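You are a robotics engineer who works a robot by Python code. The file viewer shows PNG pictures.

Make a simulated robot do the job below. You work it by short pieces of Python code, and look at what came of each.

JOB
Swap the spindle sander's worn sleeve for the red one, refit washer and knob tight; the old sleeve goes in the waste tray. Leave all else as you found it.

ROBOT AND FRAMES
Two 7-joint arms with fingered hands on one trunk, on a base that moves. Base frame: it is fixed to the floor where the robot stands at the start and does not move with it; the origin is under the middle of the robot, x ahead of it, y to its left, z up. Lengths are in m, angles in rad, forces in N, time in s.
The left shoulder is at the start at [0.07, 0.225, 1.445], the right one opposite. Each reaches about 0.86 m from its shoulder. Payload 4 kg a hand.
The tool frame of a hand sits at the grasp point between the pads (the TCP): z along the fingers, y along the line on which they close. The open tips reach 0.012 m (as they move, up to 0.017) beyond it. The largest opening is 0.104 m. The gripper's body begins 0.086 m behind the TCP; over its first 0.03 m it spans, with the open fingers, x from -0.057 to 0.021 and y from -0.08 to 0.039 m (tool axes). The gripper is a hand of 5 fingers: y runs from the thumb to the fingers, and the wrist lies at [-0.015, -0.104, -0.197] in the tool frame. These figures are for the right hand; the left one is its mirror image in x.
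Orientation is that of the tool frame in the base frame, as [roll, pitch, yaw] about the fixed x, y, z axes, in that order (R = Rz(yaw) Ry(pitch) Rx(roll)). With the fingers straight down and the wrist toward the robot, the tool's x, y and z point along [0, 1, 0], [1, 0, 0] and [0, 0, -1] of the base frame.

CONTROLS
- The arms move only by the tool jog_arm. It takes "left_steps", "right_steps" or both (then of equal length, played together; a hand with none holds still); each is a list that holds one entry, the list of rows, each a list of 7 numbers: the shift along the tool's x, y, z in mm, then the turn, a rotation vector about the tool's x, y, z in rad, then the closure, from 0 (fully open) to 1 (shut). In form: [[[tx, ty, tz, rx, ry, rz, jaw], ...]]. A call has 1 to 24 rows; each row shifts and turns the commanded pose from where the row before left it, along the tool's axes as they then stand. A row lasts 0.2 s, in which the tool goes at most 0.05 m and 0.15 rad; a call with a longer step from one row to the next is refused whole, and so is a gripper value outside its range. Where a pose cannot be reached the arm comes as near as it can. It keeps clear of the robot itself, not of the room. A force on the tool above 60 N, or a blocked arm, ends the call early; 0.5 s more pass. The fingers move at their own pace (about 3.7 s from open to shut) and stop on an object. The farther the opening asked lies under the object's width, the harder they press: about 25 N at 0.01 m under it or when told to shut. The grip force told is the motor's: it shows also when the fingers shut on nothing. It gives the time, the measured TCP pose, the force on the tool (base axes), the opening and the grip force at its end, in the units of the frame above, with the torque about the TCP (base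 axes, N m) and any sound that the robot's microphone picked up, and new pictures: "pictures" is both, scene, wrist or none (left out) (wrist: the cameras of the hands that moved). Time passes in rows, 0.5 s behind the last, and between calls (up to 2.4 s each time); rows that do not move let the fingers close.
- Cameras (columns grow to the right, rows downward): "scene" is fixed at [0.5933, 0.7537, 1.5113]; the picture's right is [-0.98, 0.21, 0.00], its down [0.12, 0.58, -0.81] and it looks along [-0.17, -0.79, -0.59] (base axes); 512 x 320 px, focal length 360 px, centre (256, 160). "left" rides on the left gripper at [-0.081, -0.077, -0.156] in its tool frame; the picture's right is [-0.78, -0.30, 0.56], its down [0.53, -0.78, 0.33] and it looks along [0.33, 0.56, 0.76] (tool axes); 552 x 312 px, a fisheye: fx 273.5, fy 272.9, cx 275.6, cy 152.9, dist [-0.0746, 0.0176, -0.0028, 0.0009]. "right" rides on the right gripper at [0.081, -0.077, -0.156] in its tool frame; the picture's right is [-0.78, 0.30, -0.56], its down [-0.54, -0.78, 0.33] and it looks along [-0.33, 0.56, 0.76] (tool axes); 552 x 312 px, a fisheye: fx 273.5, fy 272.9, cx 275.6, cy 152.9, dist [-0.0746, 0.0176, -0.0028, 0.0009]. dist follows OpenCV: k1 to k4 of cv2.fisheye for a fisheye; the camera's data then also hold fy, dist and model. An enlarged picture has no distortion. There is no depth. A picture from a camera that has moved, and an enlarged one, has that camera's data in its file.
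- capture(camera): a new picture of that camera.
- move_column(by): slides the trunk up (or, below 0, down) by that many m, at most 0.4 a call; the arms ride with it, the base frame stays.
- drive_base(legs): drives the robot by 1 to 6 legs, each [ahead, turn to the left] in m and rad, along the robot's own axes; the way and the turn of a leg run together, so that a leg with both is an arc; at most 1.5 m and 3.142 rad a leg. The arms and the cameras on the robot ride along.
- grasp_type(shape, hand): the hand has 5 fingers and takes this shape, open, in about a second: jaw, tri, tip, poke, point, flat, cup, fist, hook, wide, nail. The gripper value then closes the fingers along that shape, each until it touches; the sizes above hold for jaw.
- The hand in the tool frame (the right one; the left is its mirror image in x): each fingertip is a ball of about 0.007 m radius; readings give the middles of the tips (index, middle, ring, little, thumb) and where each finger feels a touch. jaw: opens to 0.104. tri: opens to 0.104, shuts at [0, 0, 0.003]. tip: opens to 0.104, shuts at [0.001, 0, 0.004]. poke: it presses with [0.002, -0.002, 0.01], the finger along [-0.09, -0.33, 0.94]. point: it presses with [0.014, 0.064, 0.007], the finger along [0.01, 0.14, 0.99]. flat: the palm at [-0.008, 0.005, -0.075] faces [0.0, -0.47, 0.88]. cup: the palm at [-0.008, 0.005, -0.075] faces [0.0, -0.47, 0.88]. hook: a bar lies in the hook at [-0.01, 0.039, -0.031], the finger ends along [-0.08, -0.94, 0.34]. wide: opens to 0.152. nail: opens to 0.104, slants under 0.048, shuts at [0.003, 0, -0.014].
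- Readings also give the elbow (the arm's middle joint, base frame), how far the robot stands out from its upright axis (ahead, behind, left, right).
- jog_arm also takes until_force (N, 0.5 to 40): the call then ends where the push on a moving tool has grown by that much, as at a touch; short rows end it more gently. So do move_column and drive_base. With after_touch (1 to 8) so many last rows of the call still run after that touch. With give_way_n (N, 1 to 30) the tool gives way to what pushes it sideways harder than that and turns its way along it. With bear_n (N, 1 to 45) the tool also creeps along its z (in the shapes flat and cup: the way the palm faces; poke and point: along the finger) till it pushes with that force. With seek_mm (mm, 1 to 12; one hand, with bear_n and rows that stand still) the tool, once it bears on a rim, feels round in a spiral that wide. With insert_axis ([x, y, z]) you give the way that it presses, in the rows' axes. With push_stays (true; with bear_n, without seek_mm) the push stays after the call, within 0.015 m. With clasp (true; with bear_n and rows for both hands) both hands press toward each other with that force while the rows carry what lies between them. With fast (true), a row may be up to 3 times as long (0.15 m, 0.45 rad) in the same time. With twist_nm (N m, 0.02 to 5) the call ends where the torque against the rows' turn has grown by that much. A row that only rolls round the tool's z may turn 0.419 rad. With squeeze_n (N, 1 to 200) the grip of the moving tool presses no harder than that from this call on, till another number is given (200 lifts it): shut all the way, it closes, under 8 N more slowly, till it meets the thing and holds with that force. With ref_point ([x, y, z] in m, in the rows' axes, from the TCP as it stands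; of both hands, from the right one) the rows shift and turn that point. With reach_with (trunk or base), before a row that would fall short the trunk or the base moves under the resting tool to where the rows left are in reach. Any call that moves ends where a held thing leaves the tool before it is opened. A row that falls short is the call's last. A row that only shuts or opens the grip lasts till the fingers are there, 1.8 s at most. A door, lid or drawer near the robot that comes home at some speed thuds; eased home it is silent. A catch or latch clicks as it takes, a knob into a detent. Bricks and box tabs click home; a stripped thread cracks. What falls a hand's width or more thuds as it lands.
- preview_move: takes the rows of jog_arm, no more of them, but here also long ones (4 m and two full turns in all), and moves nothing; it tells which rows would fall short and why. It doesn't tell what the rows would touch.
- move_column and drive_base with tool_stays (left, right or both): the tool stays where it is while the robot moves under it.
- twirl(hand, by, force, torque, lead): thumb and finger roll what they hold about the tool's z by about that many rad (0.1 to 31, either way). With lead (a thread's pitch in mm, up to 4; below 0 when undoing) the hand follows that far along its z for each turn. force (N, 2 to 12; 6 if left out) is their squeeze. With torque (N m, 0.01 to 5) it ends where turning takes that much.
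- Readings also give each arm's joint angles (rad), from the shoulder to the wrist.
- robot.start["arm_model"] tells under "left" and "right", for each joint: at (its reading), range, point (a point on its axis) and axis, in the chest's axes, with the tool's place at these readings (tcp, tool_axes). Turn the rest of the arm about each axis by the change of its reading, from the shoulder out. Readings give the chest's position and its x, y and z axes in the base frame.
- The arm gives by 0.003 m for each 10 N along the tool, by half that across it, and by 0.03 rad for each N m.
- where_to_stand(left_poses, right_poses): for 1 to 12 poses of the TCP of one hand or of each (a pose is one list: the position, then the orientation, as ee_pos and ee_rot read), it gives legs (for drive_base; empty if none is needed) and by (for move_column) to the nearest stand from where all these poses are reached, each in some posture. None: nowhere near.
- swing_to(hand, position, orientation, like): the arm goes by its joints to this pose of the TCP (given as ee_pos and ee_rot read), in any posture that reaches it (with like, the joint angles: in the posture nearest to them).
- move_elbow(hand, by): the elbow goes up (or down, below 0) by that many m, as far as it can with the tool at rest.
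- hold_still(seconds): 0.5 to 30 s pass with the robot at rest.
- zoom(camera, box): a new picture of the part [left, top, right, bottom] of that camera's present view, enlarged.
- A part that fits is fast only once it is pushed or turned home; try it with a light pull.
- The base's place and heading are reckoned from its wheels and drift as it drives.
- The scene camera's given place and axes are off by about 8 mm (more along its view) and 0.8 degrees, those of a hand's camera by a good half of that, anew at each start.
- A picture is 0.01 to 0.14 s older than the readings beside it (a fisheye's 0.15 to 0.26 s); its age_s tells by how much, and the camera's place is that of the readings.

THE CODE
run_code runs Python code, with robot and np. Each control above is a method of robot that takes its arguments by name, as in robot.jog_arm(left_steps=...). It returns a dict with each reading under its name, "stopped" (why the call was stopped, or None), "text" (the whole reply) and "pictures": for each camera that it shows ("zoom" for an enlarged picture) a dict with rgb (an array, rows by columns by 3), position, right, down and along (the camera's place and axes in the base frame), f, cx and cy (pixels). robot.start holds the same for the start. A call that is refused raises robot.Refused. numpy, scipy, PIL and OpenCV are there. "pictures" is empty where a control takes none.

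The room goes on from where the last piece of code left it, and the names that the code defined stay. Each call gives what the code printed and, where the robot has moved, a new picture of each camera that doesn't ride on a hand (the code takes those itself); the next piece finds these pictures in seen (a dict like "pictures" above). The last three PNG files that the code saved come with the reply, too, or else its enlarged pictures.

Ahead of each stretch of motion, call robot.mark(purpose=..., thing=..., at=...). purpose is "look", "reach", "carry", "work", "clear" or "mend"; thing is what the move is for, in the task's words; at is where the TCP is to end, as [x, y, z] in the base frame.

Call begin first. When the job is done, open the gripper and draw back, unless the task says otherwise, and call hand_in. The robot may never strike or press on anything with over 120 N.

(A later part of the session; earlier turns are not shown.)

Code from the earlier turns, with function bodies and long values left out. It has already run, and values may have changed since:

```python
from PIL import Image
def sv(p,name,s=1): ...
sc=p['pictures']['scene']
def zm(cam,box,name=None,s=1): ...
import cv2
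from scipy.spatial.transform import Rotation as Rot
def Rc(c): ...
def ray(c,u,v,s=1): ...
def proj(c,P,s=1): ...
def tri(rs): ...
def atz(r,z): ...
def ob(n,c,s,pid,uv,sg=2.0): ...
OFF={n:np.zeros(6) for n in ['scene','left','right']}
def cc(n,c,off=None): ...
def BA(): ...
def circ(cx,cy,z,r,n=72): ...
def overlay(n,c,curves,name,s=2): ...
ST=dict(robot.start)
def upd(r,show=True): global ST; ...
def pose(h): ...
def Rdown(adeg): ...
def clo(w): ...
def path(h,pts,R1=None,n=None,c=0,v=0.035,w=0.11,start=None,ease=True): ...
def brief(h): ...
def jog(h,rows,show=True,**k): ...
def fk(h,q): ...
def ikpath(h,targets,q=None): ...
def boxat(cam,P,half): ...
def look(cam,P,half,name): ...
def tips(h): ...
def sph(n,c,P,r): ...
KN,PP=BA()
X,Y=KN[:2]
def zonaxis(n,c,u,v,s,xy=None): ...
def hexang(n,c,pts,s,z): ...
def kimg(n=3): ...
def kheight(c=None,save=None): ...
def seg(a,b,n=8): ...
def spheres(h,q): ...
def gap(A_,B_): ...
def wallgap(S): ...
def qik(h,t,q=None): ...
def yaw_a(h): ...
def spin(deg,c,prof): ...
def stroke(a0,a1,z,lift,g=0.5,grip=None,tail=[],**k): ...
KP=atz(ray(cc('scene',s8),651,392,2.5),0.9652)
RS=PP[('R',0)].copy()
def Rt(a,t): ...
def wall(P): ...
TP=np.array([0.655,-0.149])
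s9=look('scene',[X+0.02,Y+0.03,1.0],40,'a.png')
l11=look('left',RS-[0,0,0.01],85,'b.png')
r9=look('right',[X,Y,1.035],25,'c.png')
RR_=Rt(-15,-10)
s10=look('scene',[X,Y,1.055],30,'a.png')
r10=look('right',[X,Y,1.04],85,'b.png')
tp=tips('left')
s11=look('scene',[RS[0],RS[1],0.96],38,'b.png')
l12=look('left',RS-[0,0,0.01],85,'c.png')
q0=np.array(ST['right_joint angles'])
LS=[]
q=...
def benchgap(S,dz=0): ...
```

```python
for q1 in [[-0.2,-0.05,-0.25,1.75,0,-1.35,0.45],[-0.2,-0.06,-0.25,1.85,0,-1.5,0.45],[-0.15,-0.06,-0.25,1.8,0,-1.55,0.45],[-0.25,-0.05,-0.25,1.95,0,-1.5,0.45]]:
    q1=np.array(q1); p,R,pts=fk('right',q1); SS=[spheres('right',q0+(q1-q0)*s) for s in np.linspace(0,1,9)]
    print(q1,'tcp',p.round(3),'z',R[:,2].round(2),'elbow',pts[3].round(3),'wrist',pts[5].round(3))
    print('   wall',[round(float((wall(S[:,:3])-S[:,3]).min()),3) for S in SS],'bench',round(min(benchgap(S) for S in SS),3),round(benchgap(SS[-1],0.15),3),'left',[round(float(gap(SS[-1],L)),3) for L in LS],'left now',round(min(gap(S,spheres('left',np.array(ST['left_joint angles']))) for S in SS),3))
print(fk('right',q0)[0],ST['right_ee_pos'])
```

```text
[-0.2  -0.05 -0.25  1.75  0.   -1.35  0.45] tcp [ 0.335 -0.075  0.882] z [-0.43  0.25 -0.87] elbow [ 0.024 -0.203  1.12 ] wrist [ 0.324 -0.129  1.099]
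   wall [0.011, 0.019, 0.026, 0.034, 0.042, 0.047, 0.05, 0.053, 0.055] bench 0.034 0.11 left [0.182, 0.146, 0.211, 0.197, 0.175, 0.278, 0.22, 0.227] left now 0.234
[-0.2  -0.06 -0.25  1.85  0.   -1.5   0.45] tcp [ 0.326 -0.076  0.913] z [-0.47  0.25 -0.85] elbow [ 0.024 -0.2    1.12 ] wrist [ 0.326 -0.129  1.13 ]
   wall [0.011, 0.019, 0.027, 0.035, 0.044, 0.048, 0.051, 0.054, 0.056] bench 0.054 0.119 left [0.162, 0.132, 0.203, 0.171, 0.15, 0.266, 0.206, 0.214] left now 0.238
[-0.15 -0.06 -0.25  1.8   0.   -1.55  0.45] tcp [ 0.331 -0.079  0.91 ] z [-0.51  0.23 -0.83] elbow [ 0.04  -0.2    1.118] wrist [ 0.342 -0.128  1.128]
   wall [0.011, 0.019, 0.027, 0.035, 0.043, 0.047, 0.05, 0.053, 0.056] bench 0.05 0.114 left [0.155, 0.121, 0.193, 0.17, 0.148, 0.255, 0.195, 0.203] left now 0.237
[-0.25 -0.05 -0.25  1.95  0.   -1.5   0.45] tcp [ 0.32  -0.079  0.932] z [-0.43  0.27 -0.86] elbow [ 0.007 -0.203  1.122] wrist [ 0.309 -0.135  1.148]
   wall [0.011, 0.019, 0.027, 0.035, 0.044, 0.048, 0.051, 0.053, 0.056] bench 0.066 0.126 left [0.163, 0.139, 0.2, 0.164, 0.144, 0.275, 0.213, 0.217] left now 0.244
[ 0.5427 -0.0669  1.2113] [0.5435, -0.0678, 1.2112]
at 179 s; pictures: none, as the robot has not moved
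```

```python
q1=np.array([-0.23,-0.07,-0.25,1.97,0,-1.47,0.45]); p,R,pts=fk('right',q1)
robot.mark(purpose='mend',thing='right arm, away from the door frame and out of the way to the waste tray',at=[float(v) for v in p])
try:
    r=upd(robot.swing_to(hand='right',position=[float(v) for v in p],orientation=[float(v) for v in Rot.from_matrix(R).as_euler('xyz')],like=[float(v) for v in q1]))
except robot.Refused as e: print('refused',e)
```

```text
t: 180.8
left_ee_pos: [0.5277, 0.3402, 0.9739]
left_ee_rot: [3.141, 0.004, 1.306]
left_wrist_force: [-1.1, -0.5, 1.3]
left_ft_torque: [0.02, 0.02, -0.04]
left_gripper_width: 0.079
left_finger_force: 0.1
left_shape: tri
left_fingertips: [[-0.0092, 0.0462, 0.0036], [0.0091, 0.0458, 0.0033], [0.0247, -0.0071, -0.0559], [0.0373, -0.0088, -0.0618], [-0.0007, -0.0472, 0.0028]]
left_joint angles: [0.517, 1.037, -1.0, 1.578, 0.836, -0.578, 0.377]
left_elbow: [0.1696, 0.5009, 1.2929]
right_ee_pos: [0.4986, -0.0684, 1.1094]
right_ee_rot: [-2.998, -0.074, 1.508]
right_wrist_force: [-0.2, 0.0, -0.8]
right_ft_torque: [-0.02, -0.01, 0.01]
right_gripper_width: 0.0769
right_finger_force: 0.1
right_shape: tri
right_fingertips: [[0.0096, 0.0463, 0.0039], [-0.0086, 0.0465, 0.0037], [-0.0247, -0.0067, -0.0547], [-0.0354, -0.0079, -0.062], [0.0003, -0.0472, 0.0034]]
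right_joint angles: [0.394, 0.098, -0.515, 1.932, 0.058, -1.768, 0.623]
right_elbow: [0.2096, -0.2472, 1.1477]
the right forearm leant on something, up to 22 N
trunk travel left (down, up): [-0.941, -0.001]
robot x, y, heading: [0.0012, -0.0026, -0.001]
stands out: [0.603, 0.27, 0.575, 0.314]
chest position: [0.0003, 0.0003, 1.4465]
chest axes: [[1.0, 0.0, -0.0004], [0.0, 1.0, -0.0003], [0.0004, 0.0003, 1.0]]
stops so far: 2
stopped (right hand): the arm was blocked; the commanded pose is now the measured one
at 181 s; pictures: scene
```

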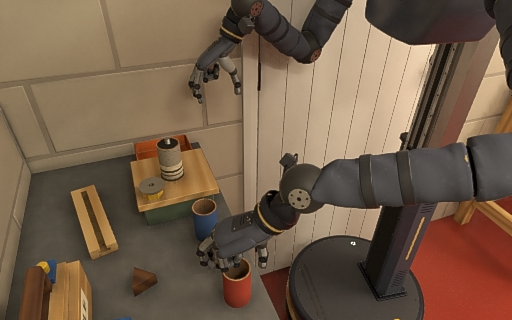

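```python
def swv(h,S,E,W):
    u=(W-S)/np.linalg.norm(W-S); d=np.array([0,0,-1.]); d=d-u*(d@u); d/=np.linalg.norm(d); o=np.cross(d,u)*(1 if h=='right' else -1); e=E-S; return np.degrees(np.arctan2(e@o,e@d))
for h,q in [('left',[0.461,1.084,-0.099,2.101,1.009,-1.571,0.51]),('left',[0.82,0.199,-0.848,1.36,0.464,-1.215,0.414]),('left',[0.99,0.127,-0.838,0.799,1.292,-1.208,-1.08]),('left',[0.808,0.232,-0.883,1.278,0.611,-1.056,0.199]),('left',[0.759,0.194,-0.782,1.299,0.552,-1.107,0.141]),('left',[0.958,0.304,-1.161,1.332,0.609,-1.045,0.606]),('left',[0.911,0.232,-1.143,0.852,0.757,-0.703,0.272]),('left',ST['left_joint angles']),('right',[0.6,0.044,-0.417,2.042,0.023,-1.984,0.428]),('right',list(q0)),('right',ST['right_joint angles'])]:
    pts=fk(h,np.array(q))[2]; print(h,round(swv(h,pts[1],pts[3],pts[5]),1))
print('min-norm for the first jog:'); qq=ikpath('right',[fk('right',q0)[:2]],[0.6,0.044,-0.417,2.042,0.023,-1.984,0.428]); pts=fk('right',qq)[2]; print(swv('right',pts[1],pts[3],pts[5]))
print('min-norm left to red:'); qq=ikpath('left',[pose('left')],[0.911,0.232,-1.143,0.852,0.757,-0.703,0.272]); pts=fk('left',qq)[2]; print(swv('left',pts[1],pts[3],pts[5]))
qn=np.array(ST['right_joint angles']); p0,R0_,pts=fk('right',qn); S_=pts[1]; L1=np.linalg.norm(pts[3]-S_); L2=np.linalg.norm(pts[5]-pts[3]); print('wrist',pts[5],'elbow wall',wall(pts[3]),L1,L2)
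def elbow_at(W,sw):
    D=np.linalg.norm(W-S_); u=(W-S_)/D; a=(L1**2-L2**2+D**2)/(2*D); r=np.sqrt(max(L1**2-a*a,0)); d=np.array([0,0,-1.]); d=d-u*(d@u); d/=np.linalg.norm(d); o=np.cross(d,u); return S_+a*u+r*(np.cos(np.radians(sw))*d+np.sin(np.radians(sw))*o)
for W in [pts[5],[0.42,-0.04,1.29],[0.41,0.01,1.25],[0.38,0.05,1.18],[0.34,0.06,1.12],[0.29,0.05,1.05],[0.24,0.03,1.0]]:
    W=np.array(W); print(W,round(np.linalg.norm(W-S_),3),[round(float(wall(elbow_at(W,s))[0]-0.06),3) for s in (0,10,20,30,45,60)])
for c_,f in [('left','a.png'),('right','b.png')]: sv(robot.capture(camera=c_)['pictures'][c_],f,2.2)
```

```text
left 56.6
left 41.9
left 44.7
left 44.8
left 38.5
left 60.5
left 61.5
left 87.1
right 15.2
right 19.9
right 16.4
min-norm for the first jog:
[ 0.5425 -0.0665  1.2119] q [ 0.62 -0.01 -0.49  1.91 -0.05 -1.92  0.49] elbow [ 0.275 -0.213  1.188] wrist [ 0.44  -0.073  1.41 ] err 0.0
15.633428976294999
min-norm left to red:
[0.5277 0.3402 0.9739] q [ 0.56  1.05 -1.06  1.57  0.83 -0.56  0.41] elbow [0.174 0.502 1.298] wrist [0.431 0.383 1.171] err 0.001
89.07619409290058
wrist [ 0.422  -0.093   1.3185] elbow wall [0.059] 0.33053002701860246 0.3106035749340063
[ 0.422  -0.093   1.3185] 0.397 [0.068, 0.025, -0.015, -0.053, -0.101, -0.137]
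[ 0.42 -0.04  1.29] 0.426 [0.083, 0.045, 0.008, -0.026, -0.068, -0.098]
[0.41 0.01 1.25] 0.458 [0.096, 0.062, 0.03, 0.001, -0.034, -0.057]
[0.38 0.05 1.18] 0.493 [0.101, 0.072, 0.046, 0.023, -0.003, -0.018]
[0.34 0.06 1.12] 0.511 [0.093, 0.068, 0.045, 0.027, 0.007, -0.001]
[0.29 0.05 1.05] 0.53 [0.076, 0.054, 0.036, 0.022, 0.009, 0.007]
[0.24 0.03 1.  ] 0.542 [0.056, 0.038, 0.023, 0.012, 0.005, 0.009]
at 181 s; pictures: a.png, b.png
```

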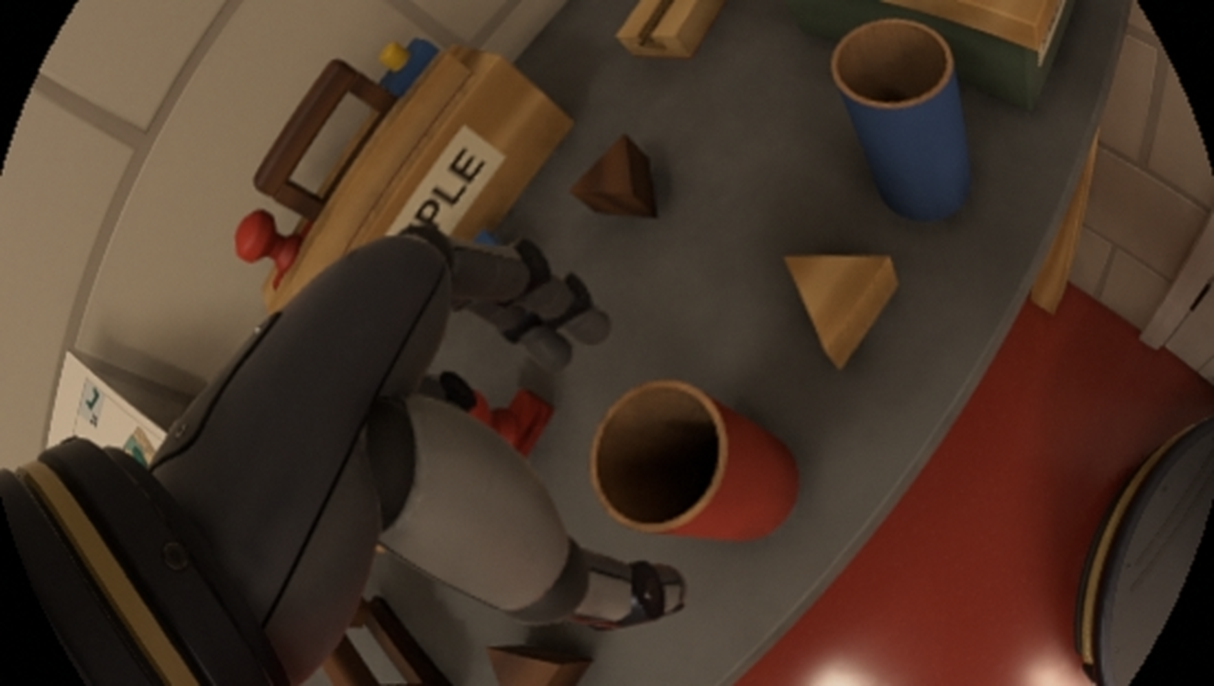

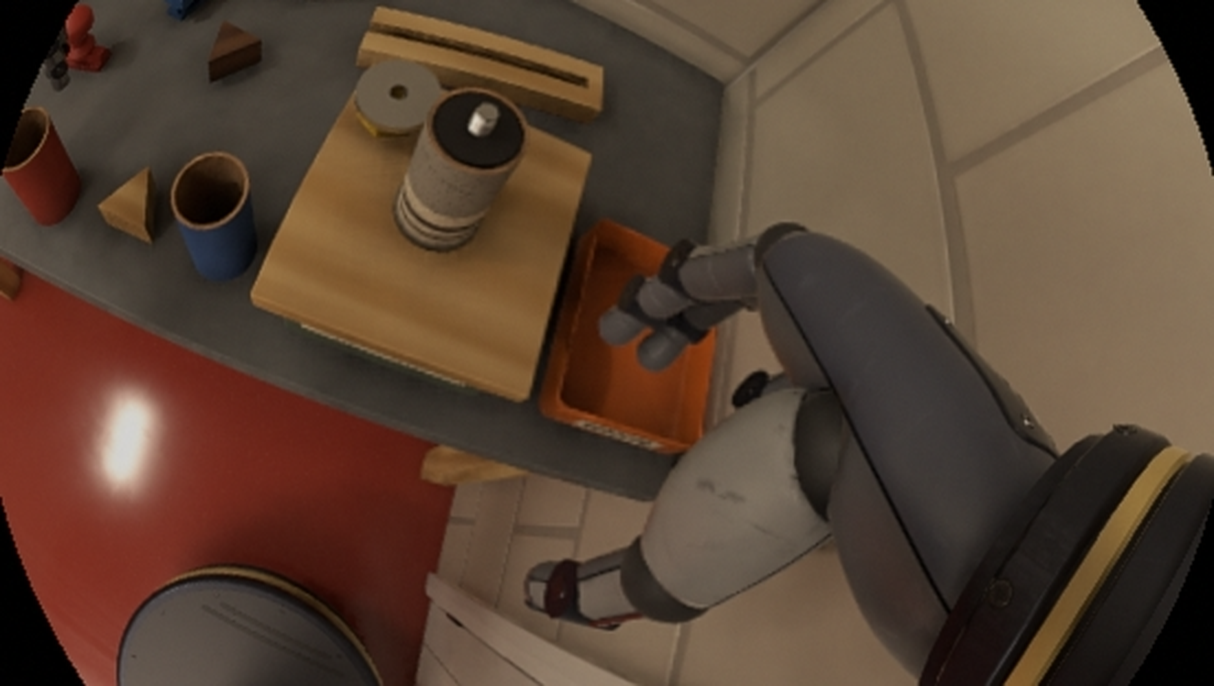

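```python
def topview(n,c,z,name,x0=-0.6,x1=1.1,y0=-0.5,y1=1.3,res=0.002):
    xs=np.arange(x1,x0,-res); ys=np.arange(y1,y0,-res); G=np.stack(np.meshgrid(xs,ys,indexing='ij'),-1); P=np.concatenate([G,np.full(G.shape[:2]+(1,),z)],-1).reshape(-1,3)
    k=cc(n,c); uv=proj(k,P); uv[((P-k['position'])@k['along'])<0.02]=-10; uv=uv.reshape(G.shape).astype('float32')
    im=cv2.remap(np.asarray(c['rgb']).astype('uint8'),uv[...,0],uv[...,1],cv2.INTER_LINEAR)
    f=lambda x,y:(int((y1-y)/res),int((x1-x)/res))
    for v in np.arange(-0.4,1.3,0.2):
        cv2.line(im,f(v,y0),f(v,y1),(80,80,80),1); cv2.line(im,f(x0,v),f(x1,v),(80,80,80),1); cv2.putText(im,'x%.1f'%v,f(v,y1),0,0.45,(255,255,0)); cv2.putText(im,'y%.1f'%v,f(x0+0.02,v),0,0.45,(255,255,0))
    cv2.circle(im,f(0.1,0.3),int(0.28/res),(0,255,0),1); cv2.circle(im,f(0.1,0.3),int(0.59/res),(0,255,255),1)
    Image.fromarray(im).save(name)
topview('left',left0,0.0,'a.png'); topview('left',left0,0.86,'b.png')
Sold=S_.copy()
for bx,by,th in [(0.10,0.30,-0.35),(0.10,0.27,-0.25)]:
    Rz=Rot.from_euler('z',th).as_matrix(); S_=Rz@np.array([0.07,-0.225,1.445])+[bx,by,0]; SL=Rz@np.array([0.07,0.225,1.445])+[bx,by,0]; print(S_,SL)
    for P in [[X,Y,1.022],[X,Y,1.14],[TP[0],TP[1],1.1],[TP[0],TP[1],0.936],[0.6,-0.13,1.05],[0.45,-0.1,1.05]]:
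        W=np.array(P)+Rt(-15,-10)@np.array([-0.015,-0.104,-0.197]); print('  ',W,round(np.linalg.norm(W-S_),3),[round(float(wall(elbow_at(W,s))[0]-0.06),3) for s in (15,30,45,60,90)])
    print('  left reach',[round(np.linalg.norm(np.array([X,Y,1.06])+Rdown(a)@np.array([0.015,-0.104,-0.197])-SL),3) for a in (-120,-100,-80,-40,0,20)])
S_=Sold
```

```text
[0.0886 0.0646 1.445 ] [0.2429 0.4874 1.445 ]
   [0.5412 0.0681 1.2186] 0.506 [0.254, 0.206, 0.164, 0.13, 0.098]
   [0.5412 0.0681 1.3366] 0.465 [0.243, 0.189, 0.143, 0.107, 0.074]
   [ 0.5596 -0.1033  1.2966] 0.522 [0.184, 0.142, 0.104, 0.073, 0.038]
   [ 0.5596 -0.1033  1.1326] 0.59 [0.205, 0.175, 0.147, 0.123, 0.093]
   [ 0.5046 -0.0843  1.2466] 0.484 [0.207, 0.159, 0.114, 0.076, 0.031]
   [ 0.3546 -0.0543  1.2466] 0.352 [0.259, 0.197, 0.138, 0.085, 0.014]
  left reach [np.float64(0.626), np.float64(0.592), np.float64(0.563), np.float64(0.538), np.float64(0.567), np.float64(0.597)]
[0.1122 0.0347 1.445 ] [0.2235 0.4707 1.445 ]
   [0.5412 0.0681 1.2186] 0.486 [0.23, 0.179, 0.134, 0.1, 0.069]
   [0.5412 0.0681 1.3366] 0.444 [0.221, 0.165, 0.116, 0.079, 0.046]
   [ 0.5596 -0.1033  1.2966] 0.491 [0.164, 0.117, 0.074, 0.039, 0.001]
   [ 0.5596 -0.1033  1.1326] 0.563 [0.187, 0.15, 0.116, 0.086, 0.049]
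   [ 0.5046 -0.0843  1.2466] 0.456 [0.187, 0.134, 0.085, 0.044, -0.004]
   [ 0.3546 -0.0543  1.2466] 0.326 [0.239, 0.172, 0.109, 0.054, -0.018]
  left reach [np.float64(0.631), np.float64(0.596), np.float64(0.567), np.float64(0.538), np.float64(0.564), np.float64(0.594)]
at 181 s; pictures: a.png, b.png
```

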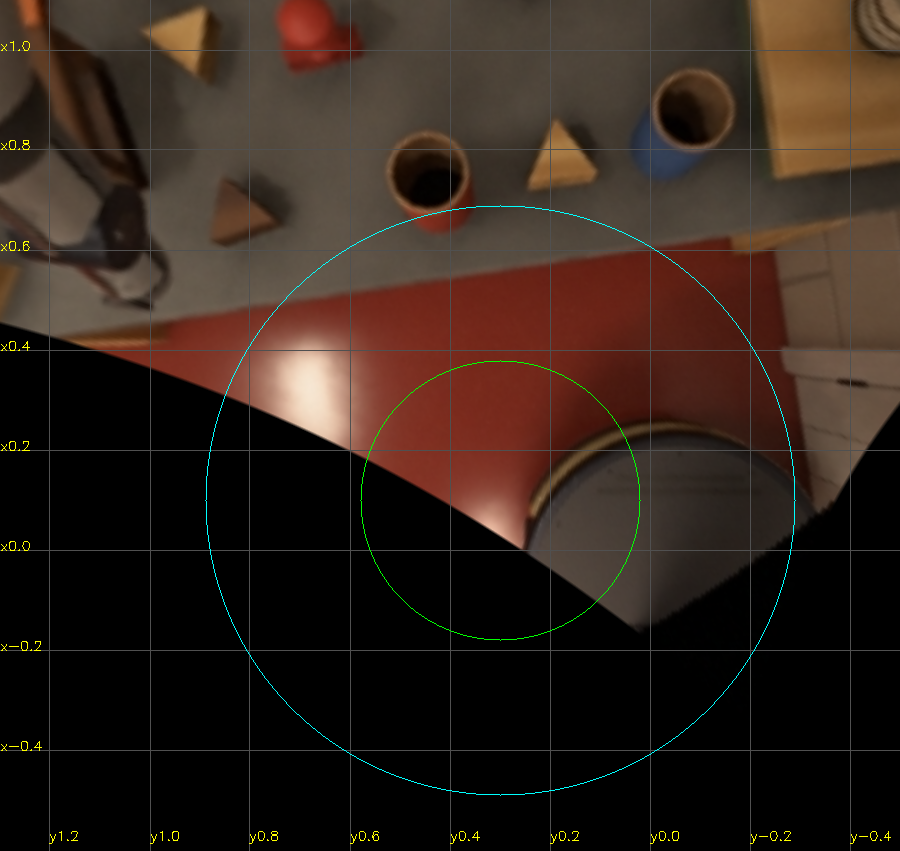

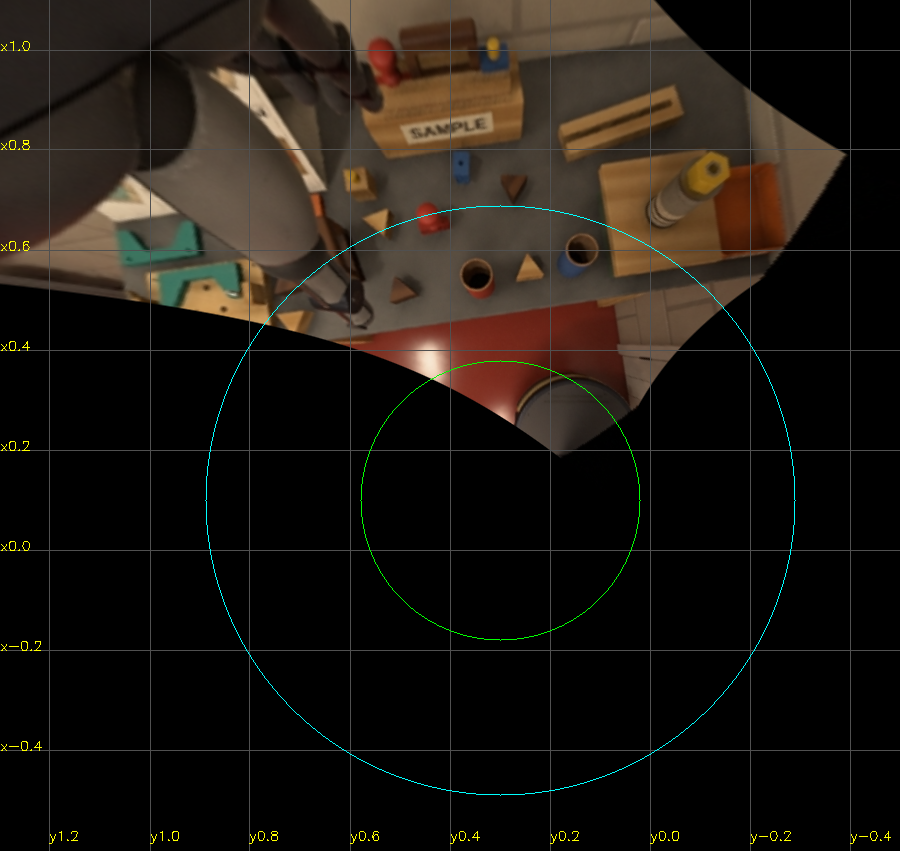

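```python
robot.mark(purpose='mend',thing='a stand farther from the door, to reach the worn sleeve and the waste tray',at=[0.545,0.065,1.11])
r=jog('left',path('left',[[0.526,0.338,1.04],[0.44,0.28,1.12]],Rdown(-10),c=clo(0.078)),show=False)
r=upd(robot.drive_base(legs=[[0,1.25]]))
for c_,f in [('left','a.png'),('right','b.png')]: sv(robot.capture(camera=c_)['pictures'][c_],f,2.2)
```

```text
t 183.4 stopped None | pos [0.4383, 0.2805, 1.1217] rot [3.135, -0.004, 1.394] F [-0.5, 0.6, -0.3] T [0.02, 0.0, 0.01] w 0.079 ff 0.0 elbow [0.1285, 0.5373, 1.3622]
t: 186.9
left_ee_pos: [-0.0993, 0.5115, 1.1222]
left_ee_rot: [3.138, -0.004, 2.596]
left_wrist_force: [-1.0, 0.0, 0.4]
left_ft_torque: [0.0, -0.02, -0.04]
left_gripper_width: 0.079
left_finger_force: 0.0
left_shape: tri
left_fingertips: [[-0.0092, 0.0462, 0.0036], [0.0091, 0.0458, 0.0033], [0.0247, -0.0071, -0.0559], [0.0373, -0.0088, -0.0618], [-0.0007, -0.0472, 0.0028]]
left_joint angles: [0.469, 1.3, -0.841, 2.264, 0.663, -1.002, 0.885]
left_elbow: [-0.4555, 0.3178, 1.3616]
right_ee_pos: [0.2476, 0.4395, 1.109]
right_ee_rot: [-3.0, -0.07, 2.704]
right_wrist_force: [0.8, 0.2, 0.3]
right_ft_torque: [0.02, -0.01, 0.02]
right_gripper_width: 0.0769
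right_finger_force: 0.0
right_shape: tri
right_fingertips: [[0.0096, 0.0463, 0.0039], [-0.0086, 0.0465, 0.0037], [-0.0247, -0.0067, -0.0547], [-0.0354, -0.0079, -0.062], [0.0003, -0.0472, 0.0034]]
right_joint angles: [0.394, 0.098, -0.515, 1.932, 0.058, -1.77, 0.621]
right_elbow: [0.3075, 0.106, 1.1482]
trunk travel left (down, up): [-0.941, -0.001]
robot x, y, heading: [-0.002, 0.0007, 1.191]
stands out: [0.576, 0.27, 0.613, 0.314]
chest position: [-0.0, -0.0006, 1.4448]
chest axes: [[0.3679, 0.9299, -0.0002], [-0.9299, 0.3679, 0.0002], [0.0003, 0.0001, 1.0]]
stops so far: 2
at 187 s; pictures: scene, a.png, b.png
```

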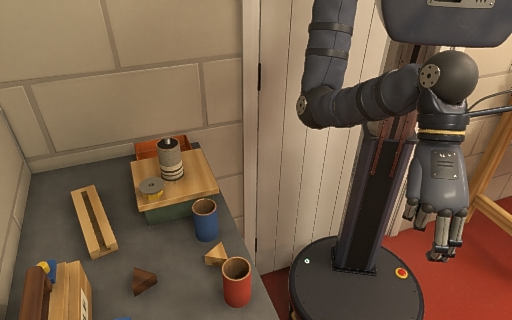

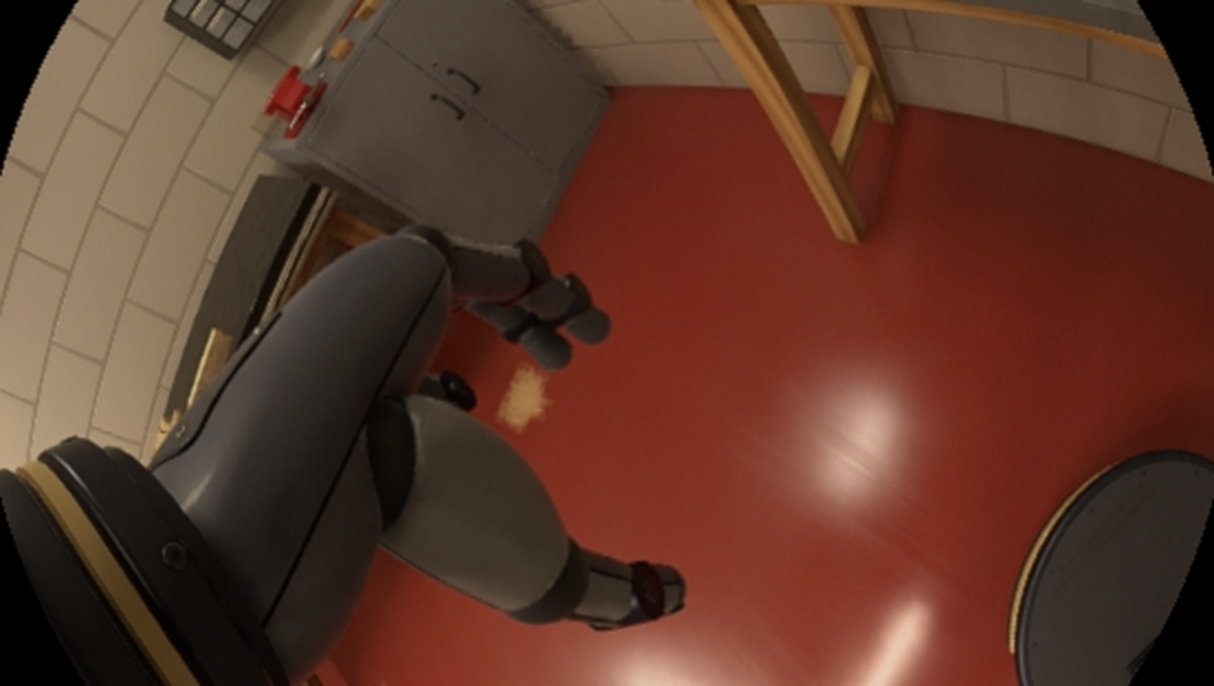

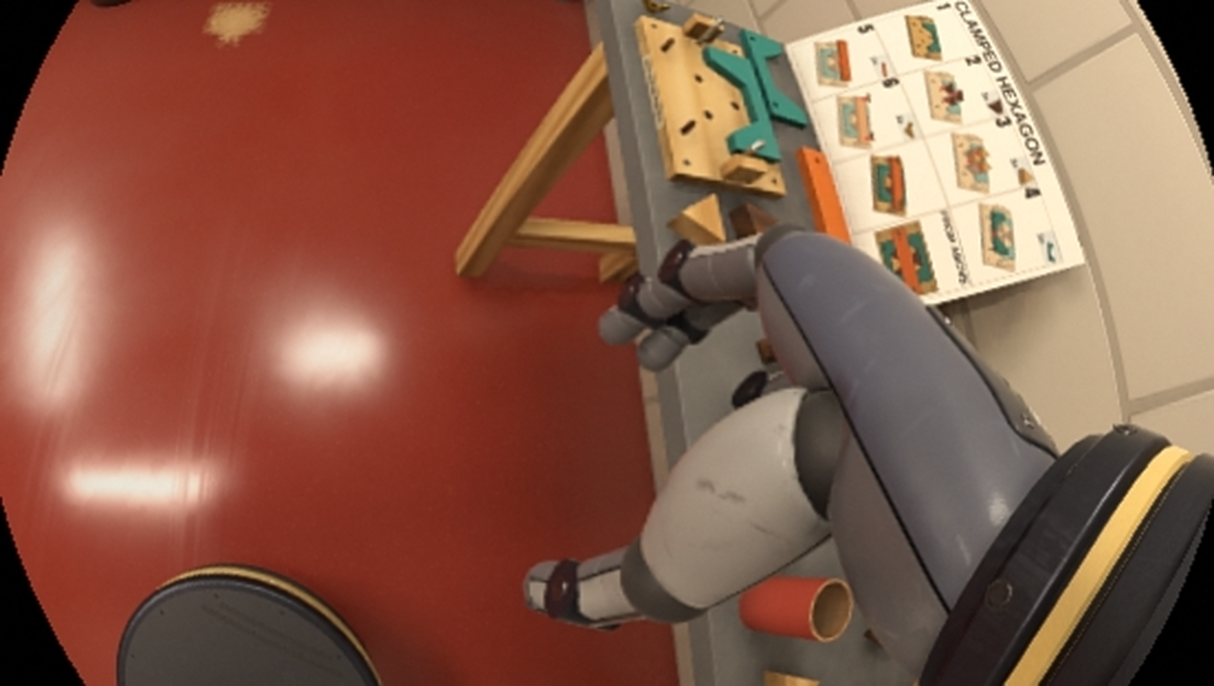

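```python
r=upd(robot.drive_base(legs=[[0.325,0],[0,-1.6]]))
r12=look('right',[X,Y,1.02],110,'a.png'); s12=look('scene',[X-0.04,Y,1.06],45,'b.png'); sv(robot.capture(camera='left')['pictures']['left'],'c.png',2.2)
```

```text
t: 193.1
left_ee_pos: [0.6284, 0.4052, 1.1224]
left_ee_rot: [3.138, -0.004, 1.034]
left_wrist_force: [0.0, 0.4, -0.1]
left_ft_torque: [-0.02, -0.02, -0.01]
left_gripper_width: 0.079
left_finger_force: 0.0
left_shape: tri
left_fingertips: [[-0.0092, 0.0462, 0.0036], [0.0091, 0.0458, 0.0033], [0.0247, -0.0071, -0.0559], [0.0373, -0.0088, -0.0618], [-0.0007, -0.0472, 0.0028]]
left_joint angles: [0.468, 1.3, -0.841, 2.264, 0.661, -1.002, 0.887]
left_elbow: [0.4326, 0.7551, 1.362]
right_ee_pos: [0.5608, 0.0569, 1.1086]
right_ee_rot: [-3.001, -0.07, 1.14]
right_wrist_force: [0.1, -0.7, 0.3]
right_ft_torque: [-0.03, 0.0, -0.01]
right_gripper_width: 0.0769
right_finger_force: 0.1
right_shape: tri
right_fingertips: [[0.0096, 0.0463, 0.0039], [-0.0086, 0.0465, 0.0037], [-0.0247, -0.0067, -0.0547], [-0.0354, -0.0079, -0.062], [0.0003, -0.0472, 0.0034]]
right_joint angles: [0.396, 0.098, -0.515, 1.93, 0.058, -1.77, 0.621]
right_elbow: [0.2261, -0.0046, 1.1474]
trunk travel left (down, up): [-0.941, -0.001]
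robot x, y, heading: [0.1206, 0.3006, -0.369]
stands out: [0.576, 0.27, 0.614, 0.313]
chest position: [0.1184, 0.3008, 1.4456]
chest axes: [[0.9329, -0.3602, -0.0001], [0.3602, 0.9329, -0.0004], [0.0002, 0.0003, 1.0]]
stops so far: 2
at 193 s; pictures: scene, a.png, b.png, c.png
```

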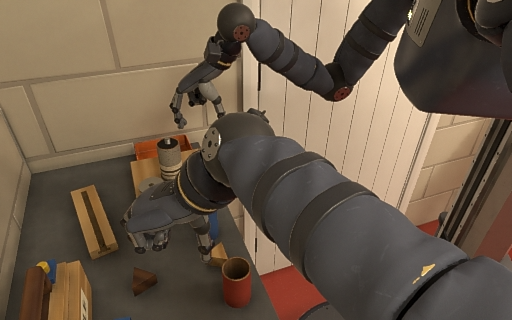

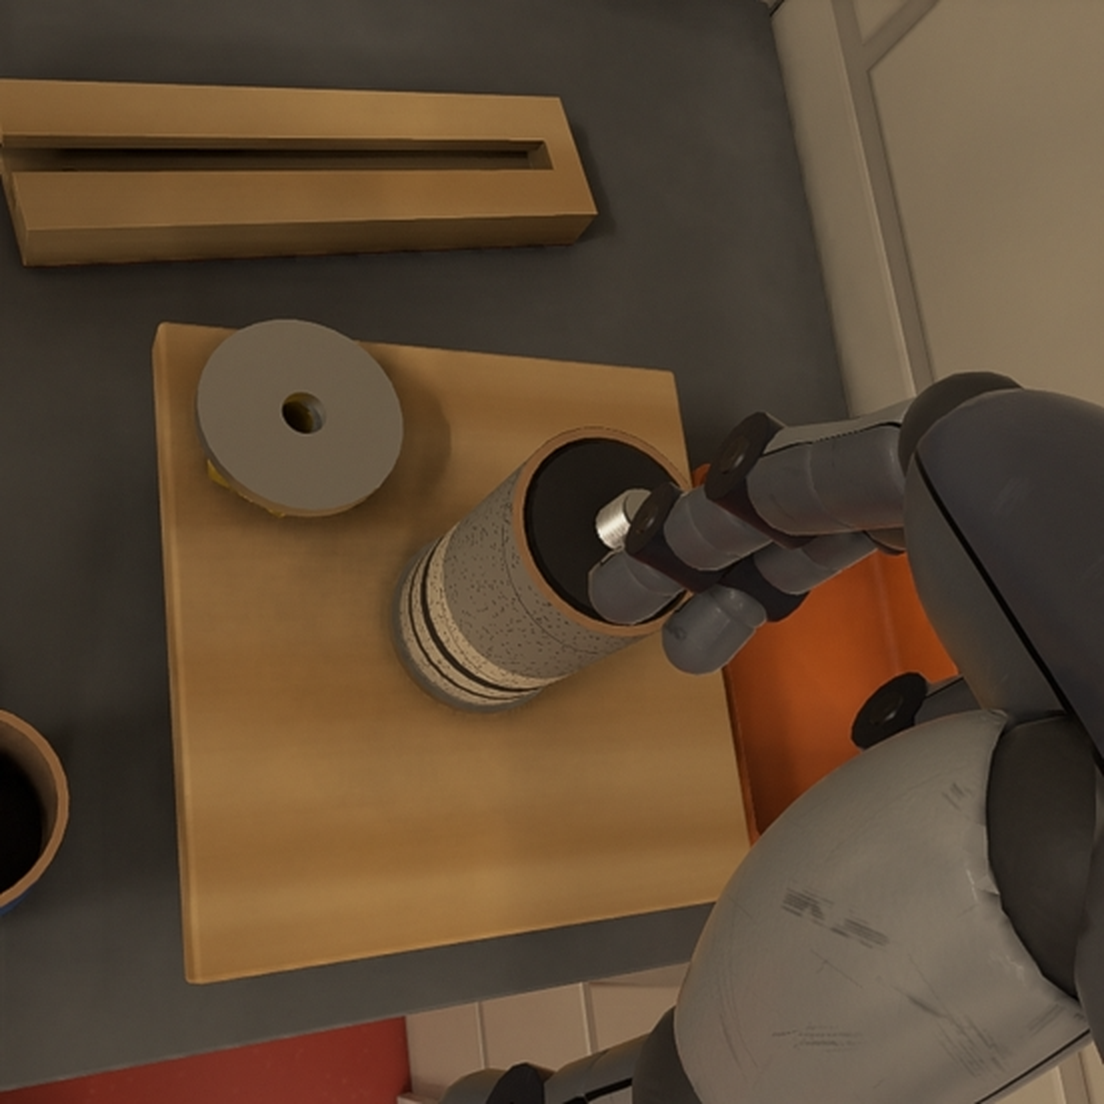

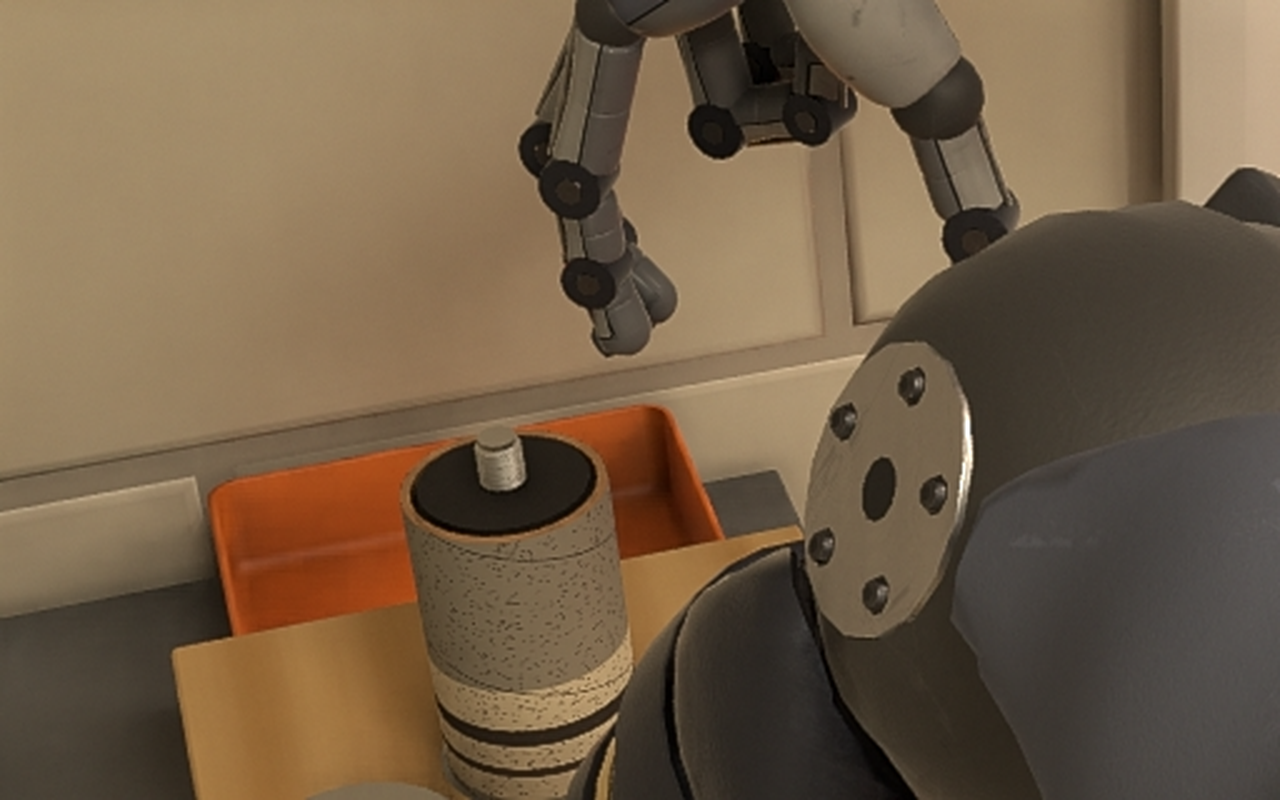

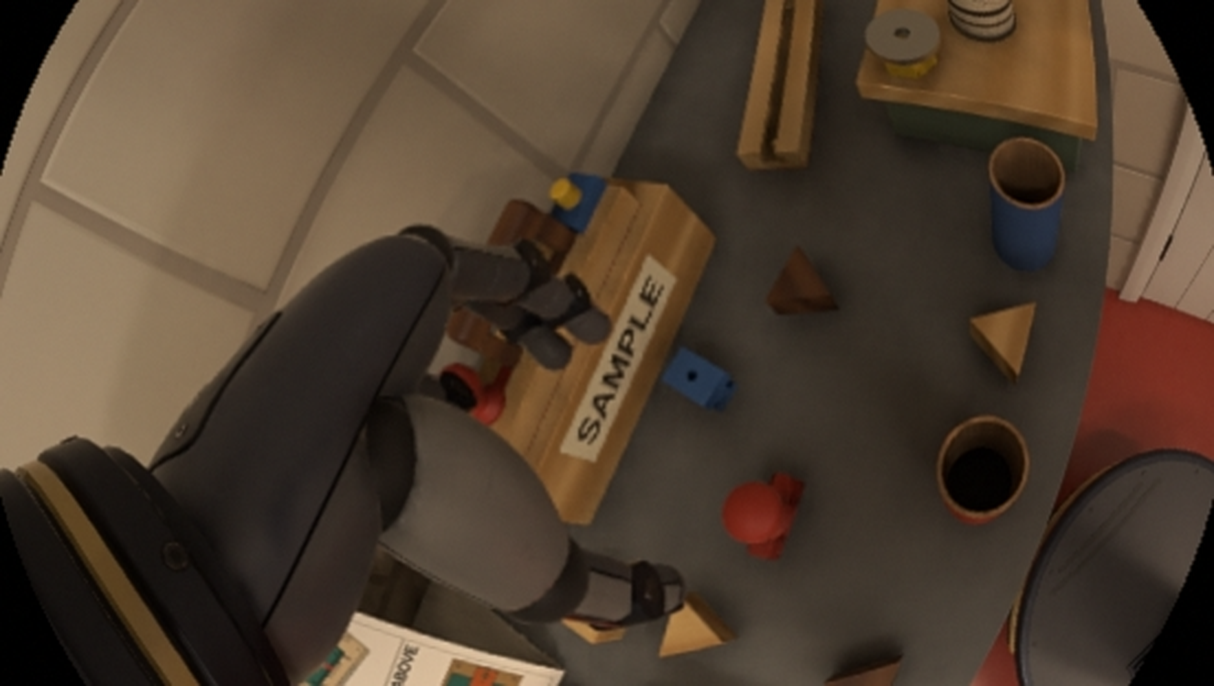

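```python
l13=robot.capture(camera='left')['pictures']['left']
WW=atz(ray(cc('scene',s9),543,609,2.5),0.9706); print('washer world',WW)
prs=[(PP[('T',0)],atz(ray(cc('right',r12),673,372,2),0.9446)),(PP[('T',3)],atz(ray(cc('right',r12),161,322,2),0.9446)),(PP[('T',2)],atz(ray(cc('right',r12),195,984,2),0.9446)),(WW,atz(ray(cc('right',r12),303,413,2),0.9706)),
(RS,atz(ray(cc('left',l13),983,468,2.2),RS[2])),(WW,atz(ray(cc('left',l13),902,33,2.2),0.9706)),(PP[('W',0)],atz(ray(cc('left',l13),970,321,2.2),0.8913))]
for a,b in prs: print(a,b-a)
tp=tips('right'); print(tp[0], proj(cc('scene',s12),tp[:2],2.5), atz(ray(cc('scene',s12),623,327,2.5),tp[0][2]))
```

```text
washer world [0.6839 0.0854 0.9706]
[ 0.7434 -0.0515  0.9446] [ 0.0049 -0.0045  0.    ]
[0.7157 0.1242 0.9446] [ 0.0063 -0.0036  0.    ]
[0.5301 0.0978 0.9446] [ 0.0047 -0.0049  0.    ]
[0.6839 0.0854 0.9706] [ 0.0055 -0.0031  0.    ]
[0.5274 0.3373 0.9497] [ 0.007 -0.005  0.   ]
[0.6839 0.0854 0.9706] [ 0.0085 -0.0074  0.    ]
[0.5831 0.2486 0.8913] [ 0.0063 -0.0057 -0.    ]
[0.6063 0.0473 1.0989] [[598.5845 324.7349]
 [625.7491 292.4083]] [0.6003 0.0496 1.0989]
at 193 s; pictures: none, as the robot has not moved
```

```python
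D=np.array([0.0057,-0.0043,0]); XW,YW=X,Y; X,Y=X+D[0],Y+D[1]; RS=RS+D; WW=WW+D; KP=KP+D; TP=TP+D[:2]
OFF['scene']=OFF['scene'].copy(); OFF['scene'][:3]+=Rc(sc).T@D
def wall(P): P=np.atleast_2d(P)-D; return (P[:,1]-(-0.2485+0.15*(P[:,0]-0.603)))*0.989
RR_=Rt(-18,-10)
robot.mark(purpose='reach',thing='worn sleeve',at=[X,Y,1.022])
r=jog('right',path('right',[[X-0.003,Y+0.001,1.103],[X,Y,1.06]],RR_,c=clo(0.08),v=0.025),show=False); print('wall',wall(np.array(ST['right_elbow'])))
s10=look('scene',[X,Y,1.05],30,'a.png'); r10=look('right',[X,Y,1.04],85,'b.png')
tp=tips('right')
overlay('scene',s10,[sph('scene',s10,tp[i],0.007) for i in (0,1,4)]+[circ(X,Y,1.0393,0.027)],'a.png',2.5)
overlay('right',r10,[sph('right',r10,tp[i],0.007) for i in (0,1,4)]+[circ(X,Y,1.0393,0.027),circ(X,Y,1.053,0.005,24)],'b.png',2)
```

```text
t 195.7 stopped None | pos [0.6417, 0.0189, 1.0623] rot [3.141, 0.176, 1.258] F [0.2, -0.6, 0.1] T [-0.01, -0.02, 0.0] w 0.0784 ff 0.0 elbow [0.2716, -0.0525, 1.1858]
wall [0.2481]
at 196 s; pictures: scene, a.png, b.png
```

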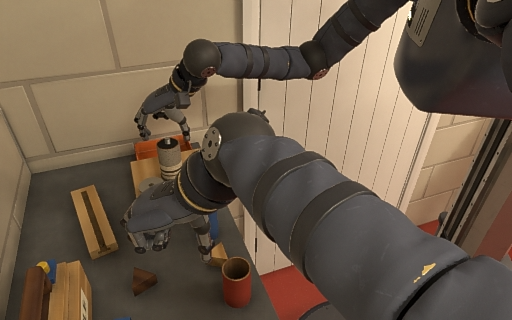

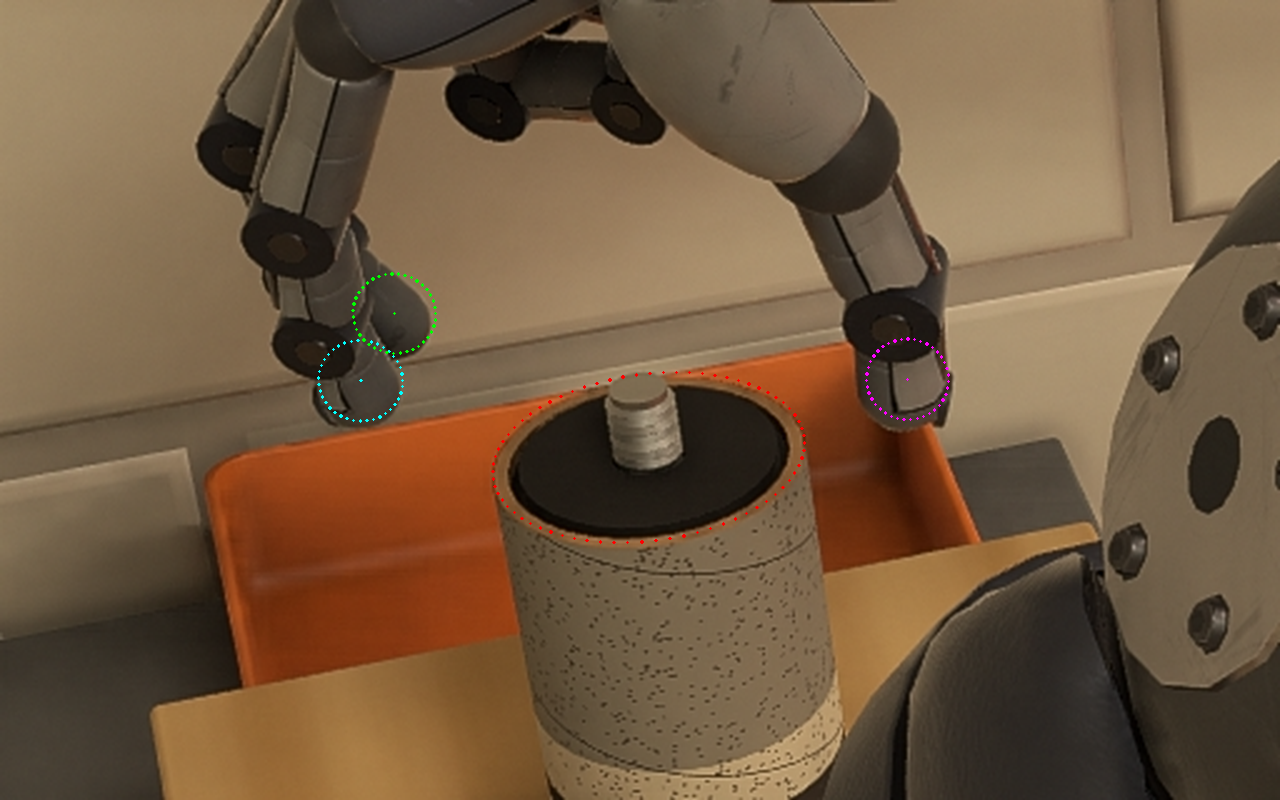

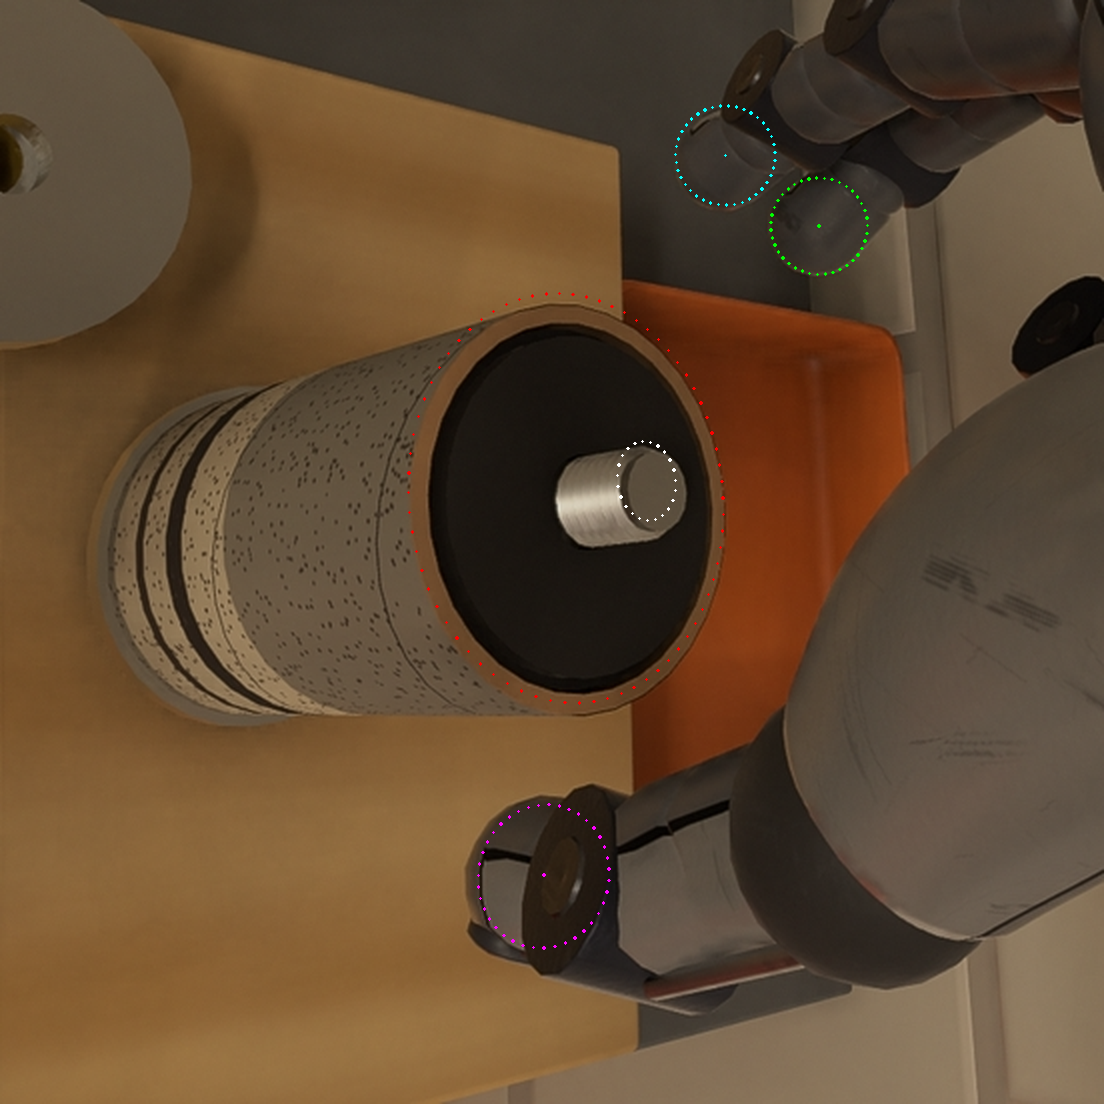

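```python
GS=clo(0.038)
rows=path('right',[[X-0.0012,Y+0.0005,1.0225]],RR_,n=5,c=clo(0.07))+[[0,0,0,0,0,0,GS]]
r=jog('right',rows,show=False,squeeze_n=16); print(r.get('right_touch'))
def wrows(h,d,steps,c):
    R=pose(h)[1]; d=np.array(d,float); return [[float(v) for v in R.T@d*s]+[0,0,0,c] for s in steps]
robot.mark(purpose='work',thing='worn sleeve',at=[X,Y,1.14])
r=jog('right',wrows('right',[0,0,1],[3,5,5,5],GS),show=False,until_force=12); print(r.get('right_touch'))
s10=look('scene',[X,Y,1.02],40,'a.png'); r10=look('right',[X,Y,1.02],85,'b.png')
```

```text
t 198.4 stopped None | pos [0.6419, 0.0173, 1.0217] rot [-3.14, 0.176, 1.258] F [-0.7, -0.1, -0.6] T [0.03, -0.01, 0.0] w 0.0447 ff 16.5 elbow [0.2661, -0.0474, 1.1797]
[[0.008, 0.0244, 0.0046], [-0.0071, 0.0236, 0.0025], None, None, [0.0009, -0.0271, 0.0037]]
t 199.6 stopped None | pos [0.642, 0.0185, 1.0399] rot [-3.14, 0.176, 1.258] F [0.8, -0.2, -0.7] T [-0.02, -0.03, 0.02] w 0.0443 ff 15.4 elbow [0.265, -0.0498, 1.181]
[[0.0077, 0.024, 0.004], [-0.0066, 0.0242, 0.0032], None, None, [0.0009, -0.0268, 0.003]]
at 200 s; pictures: scene, a.png, b.png
```

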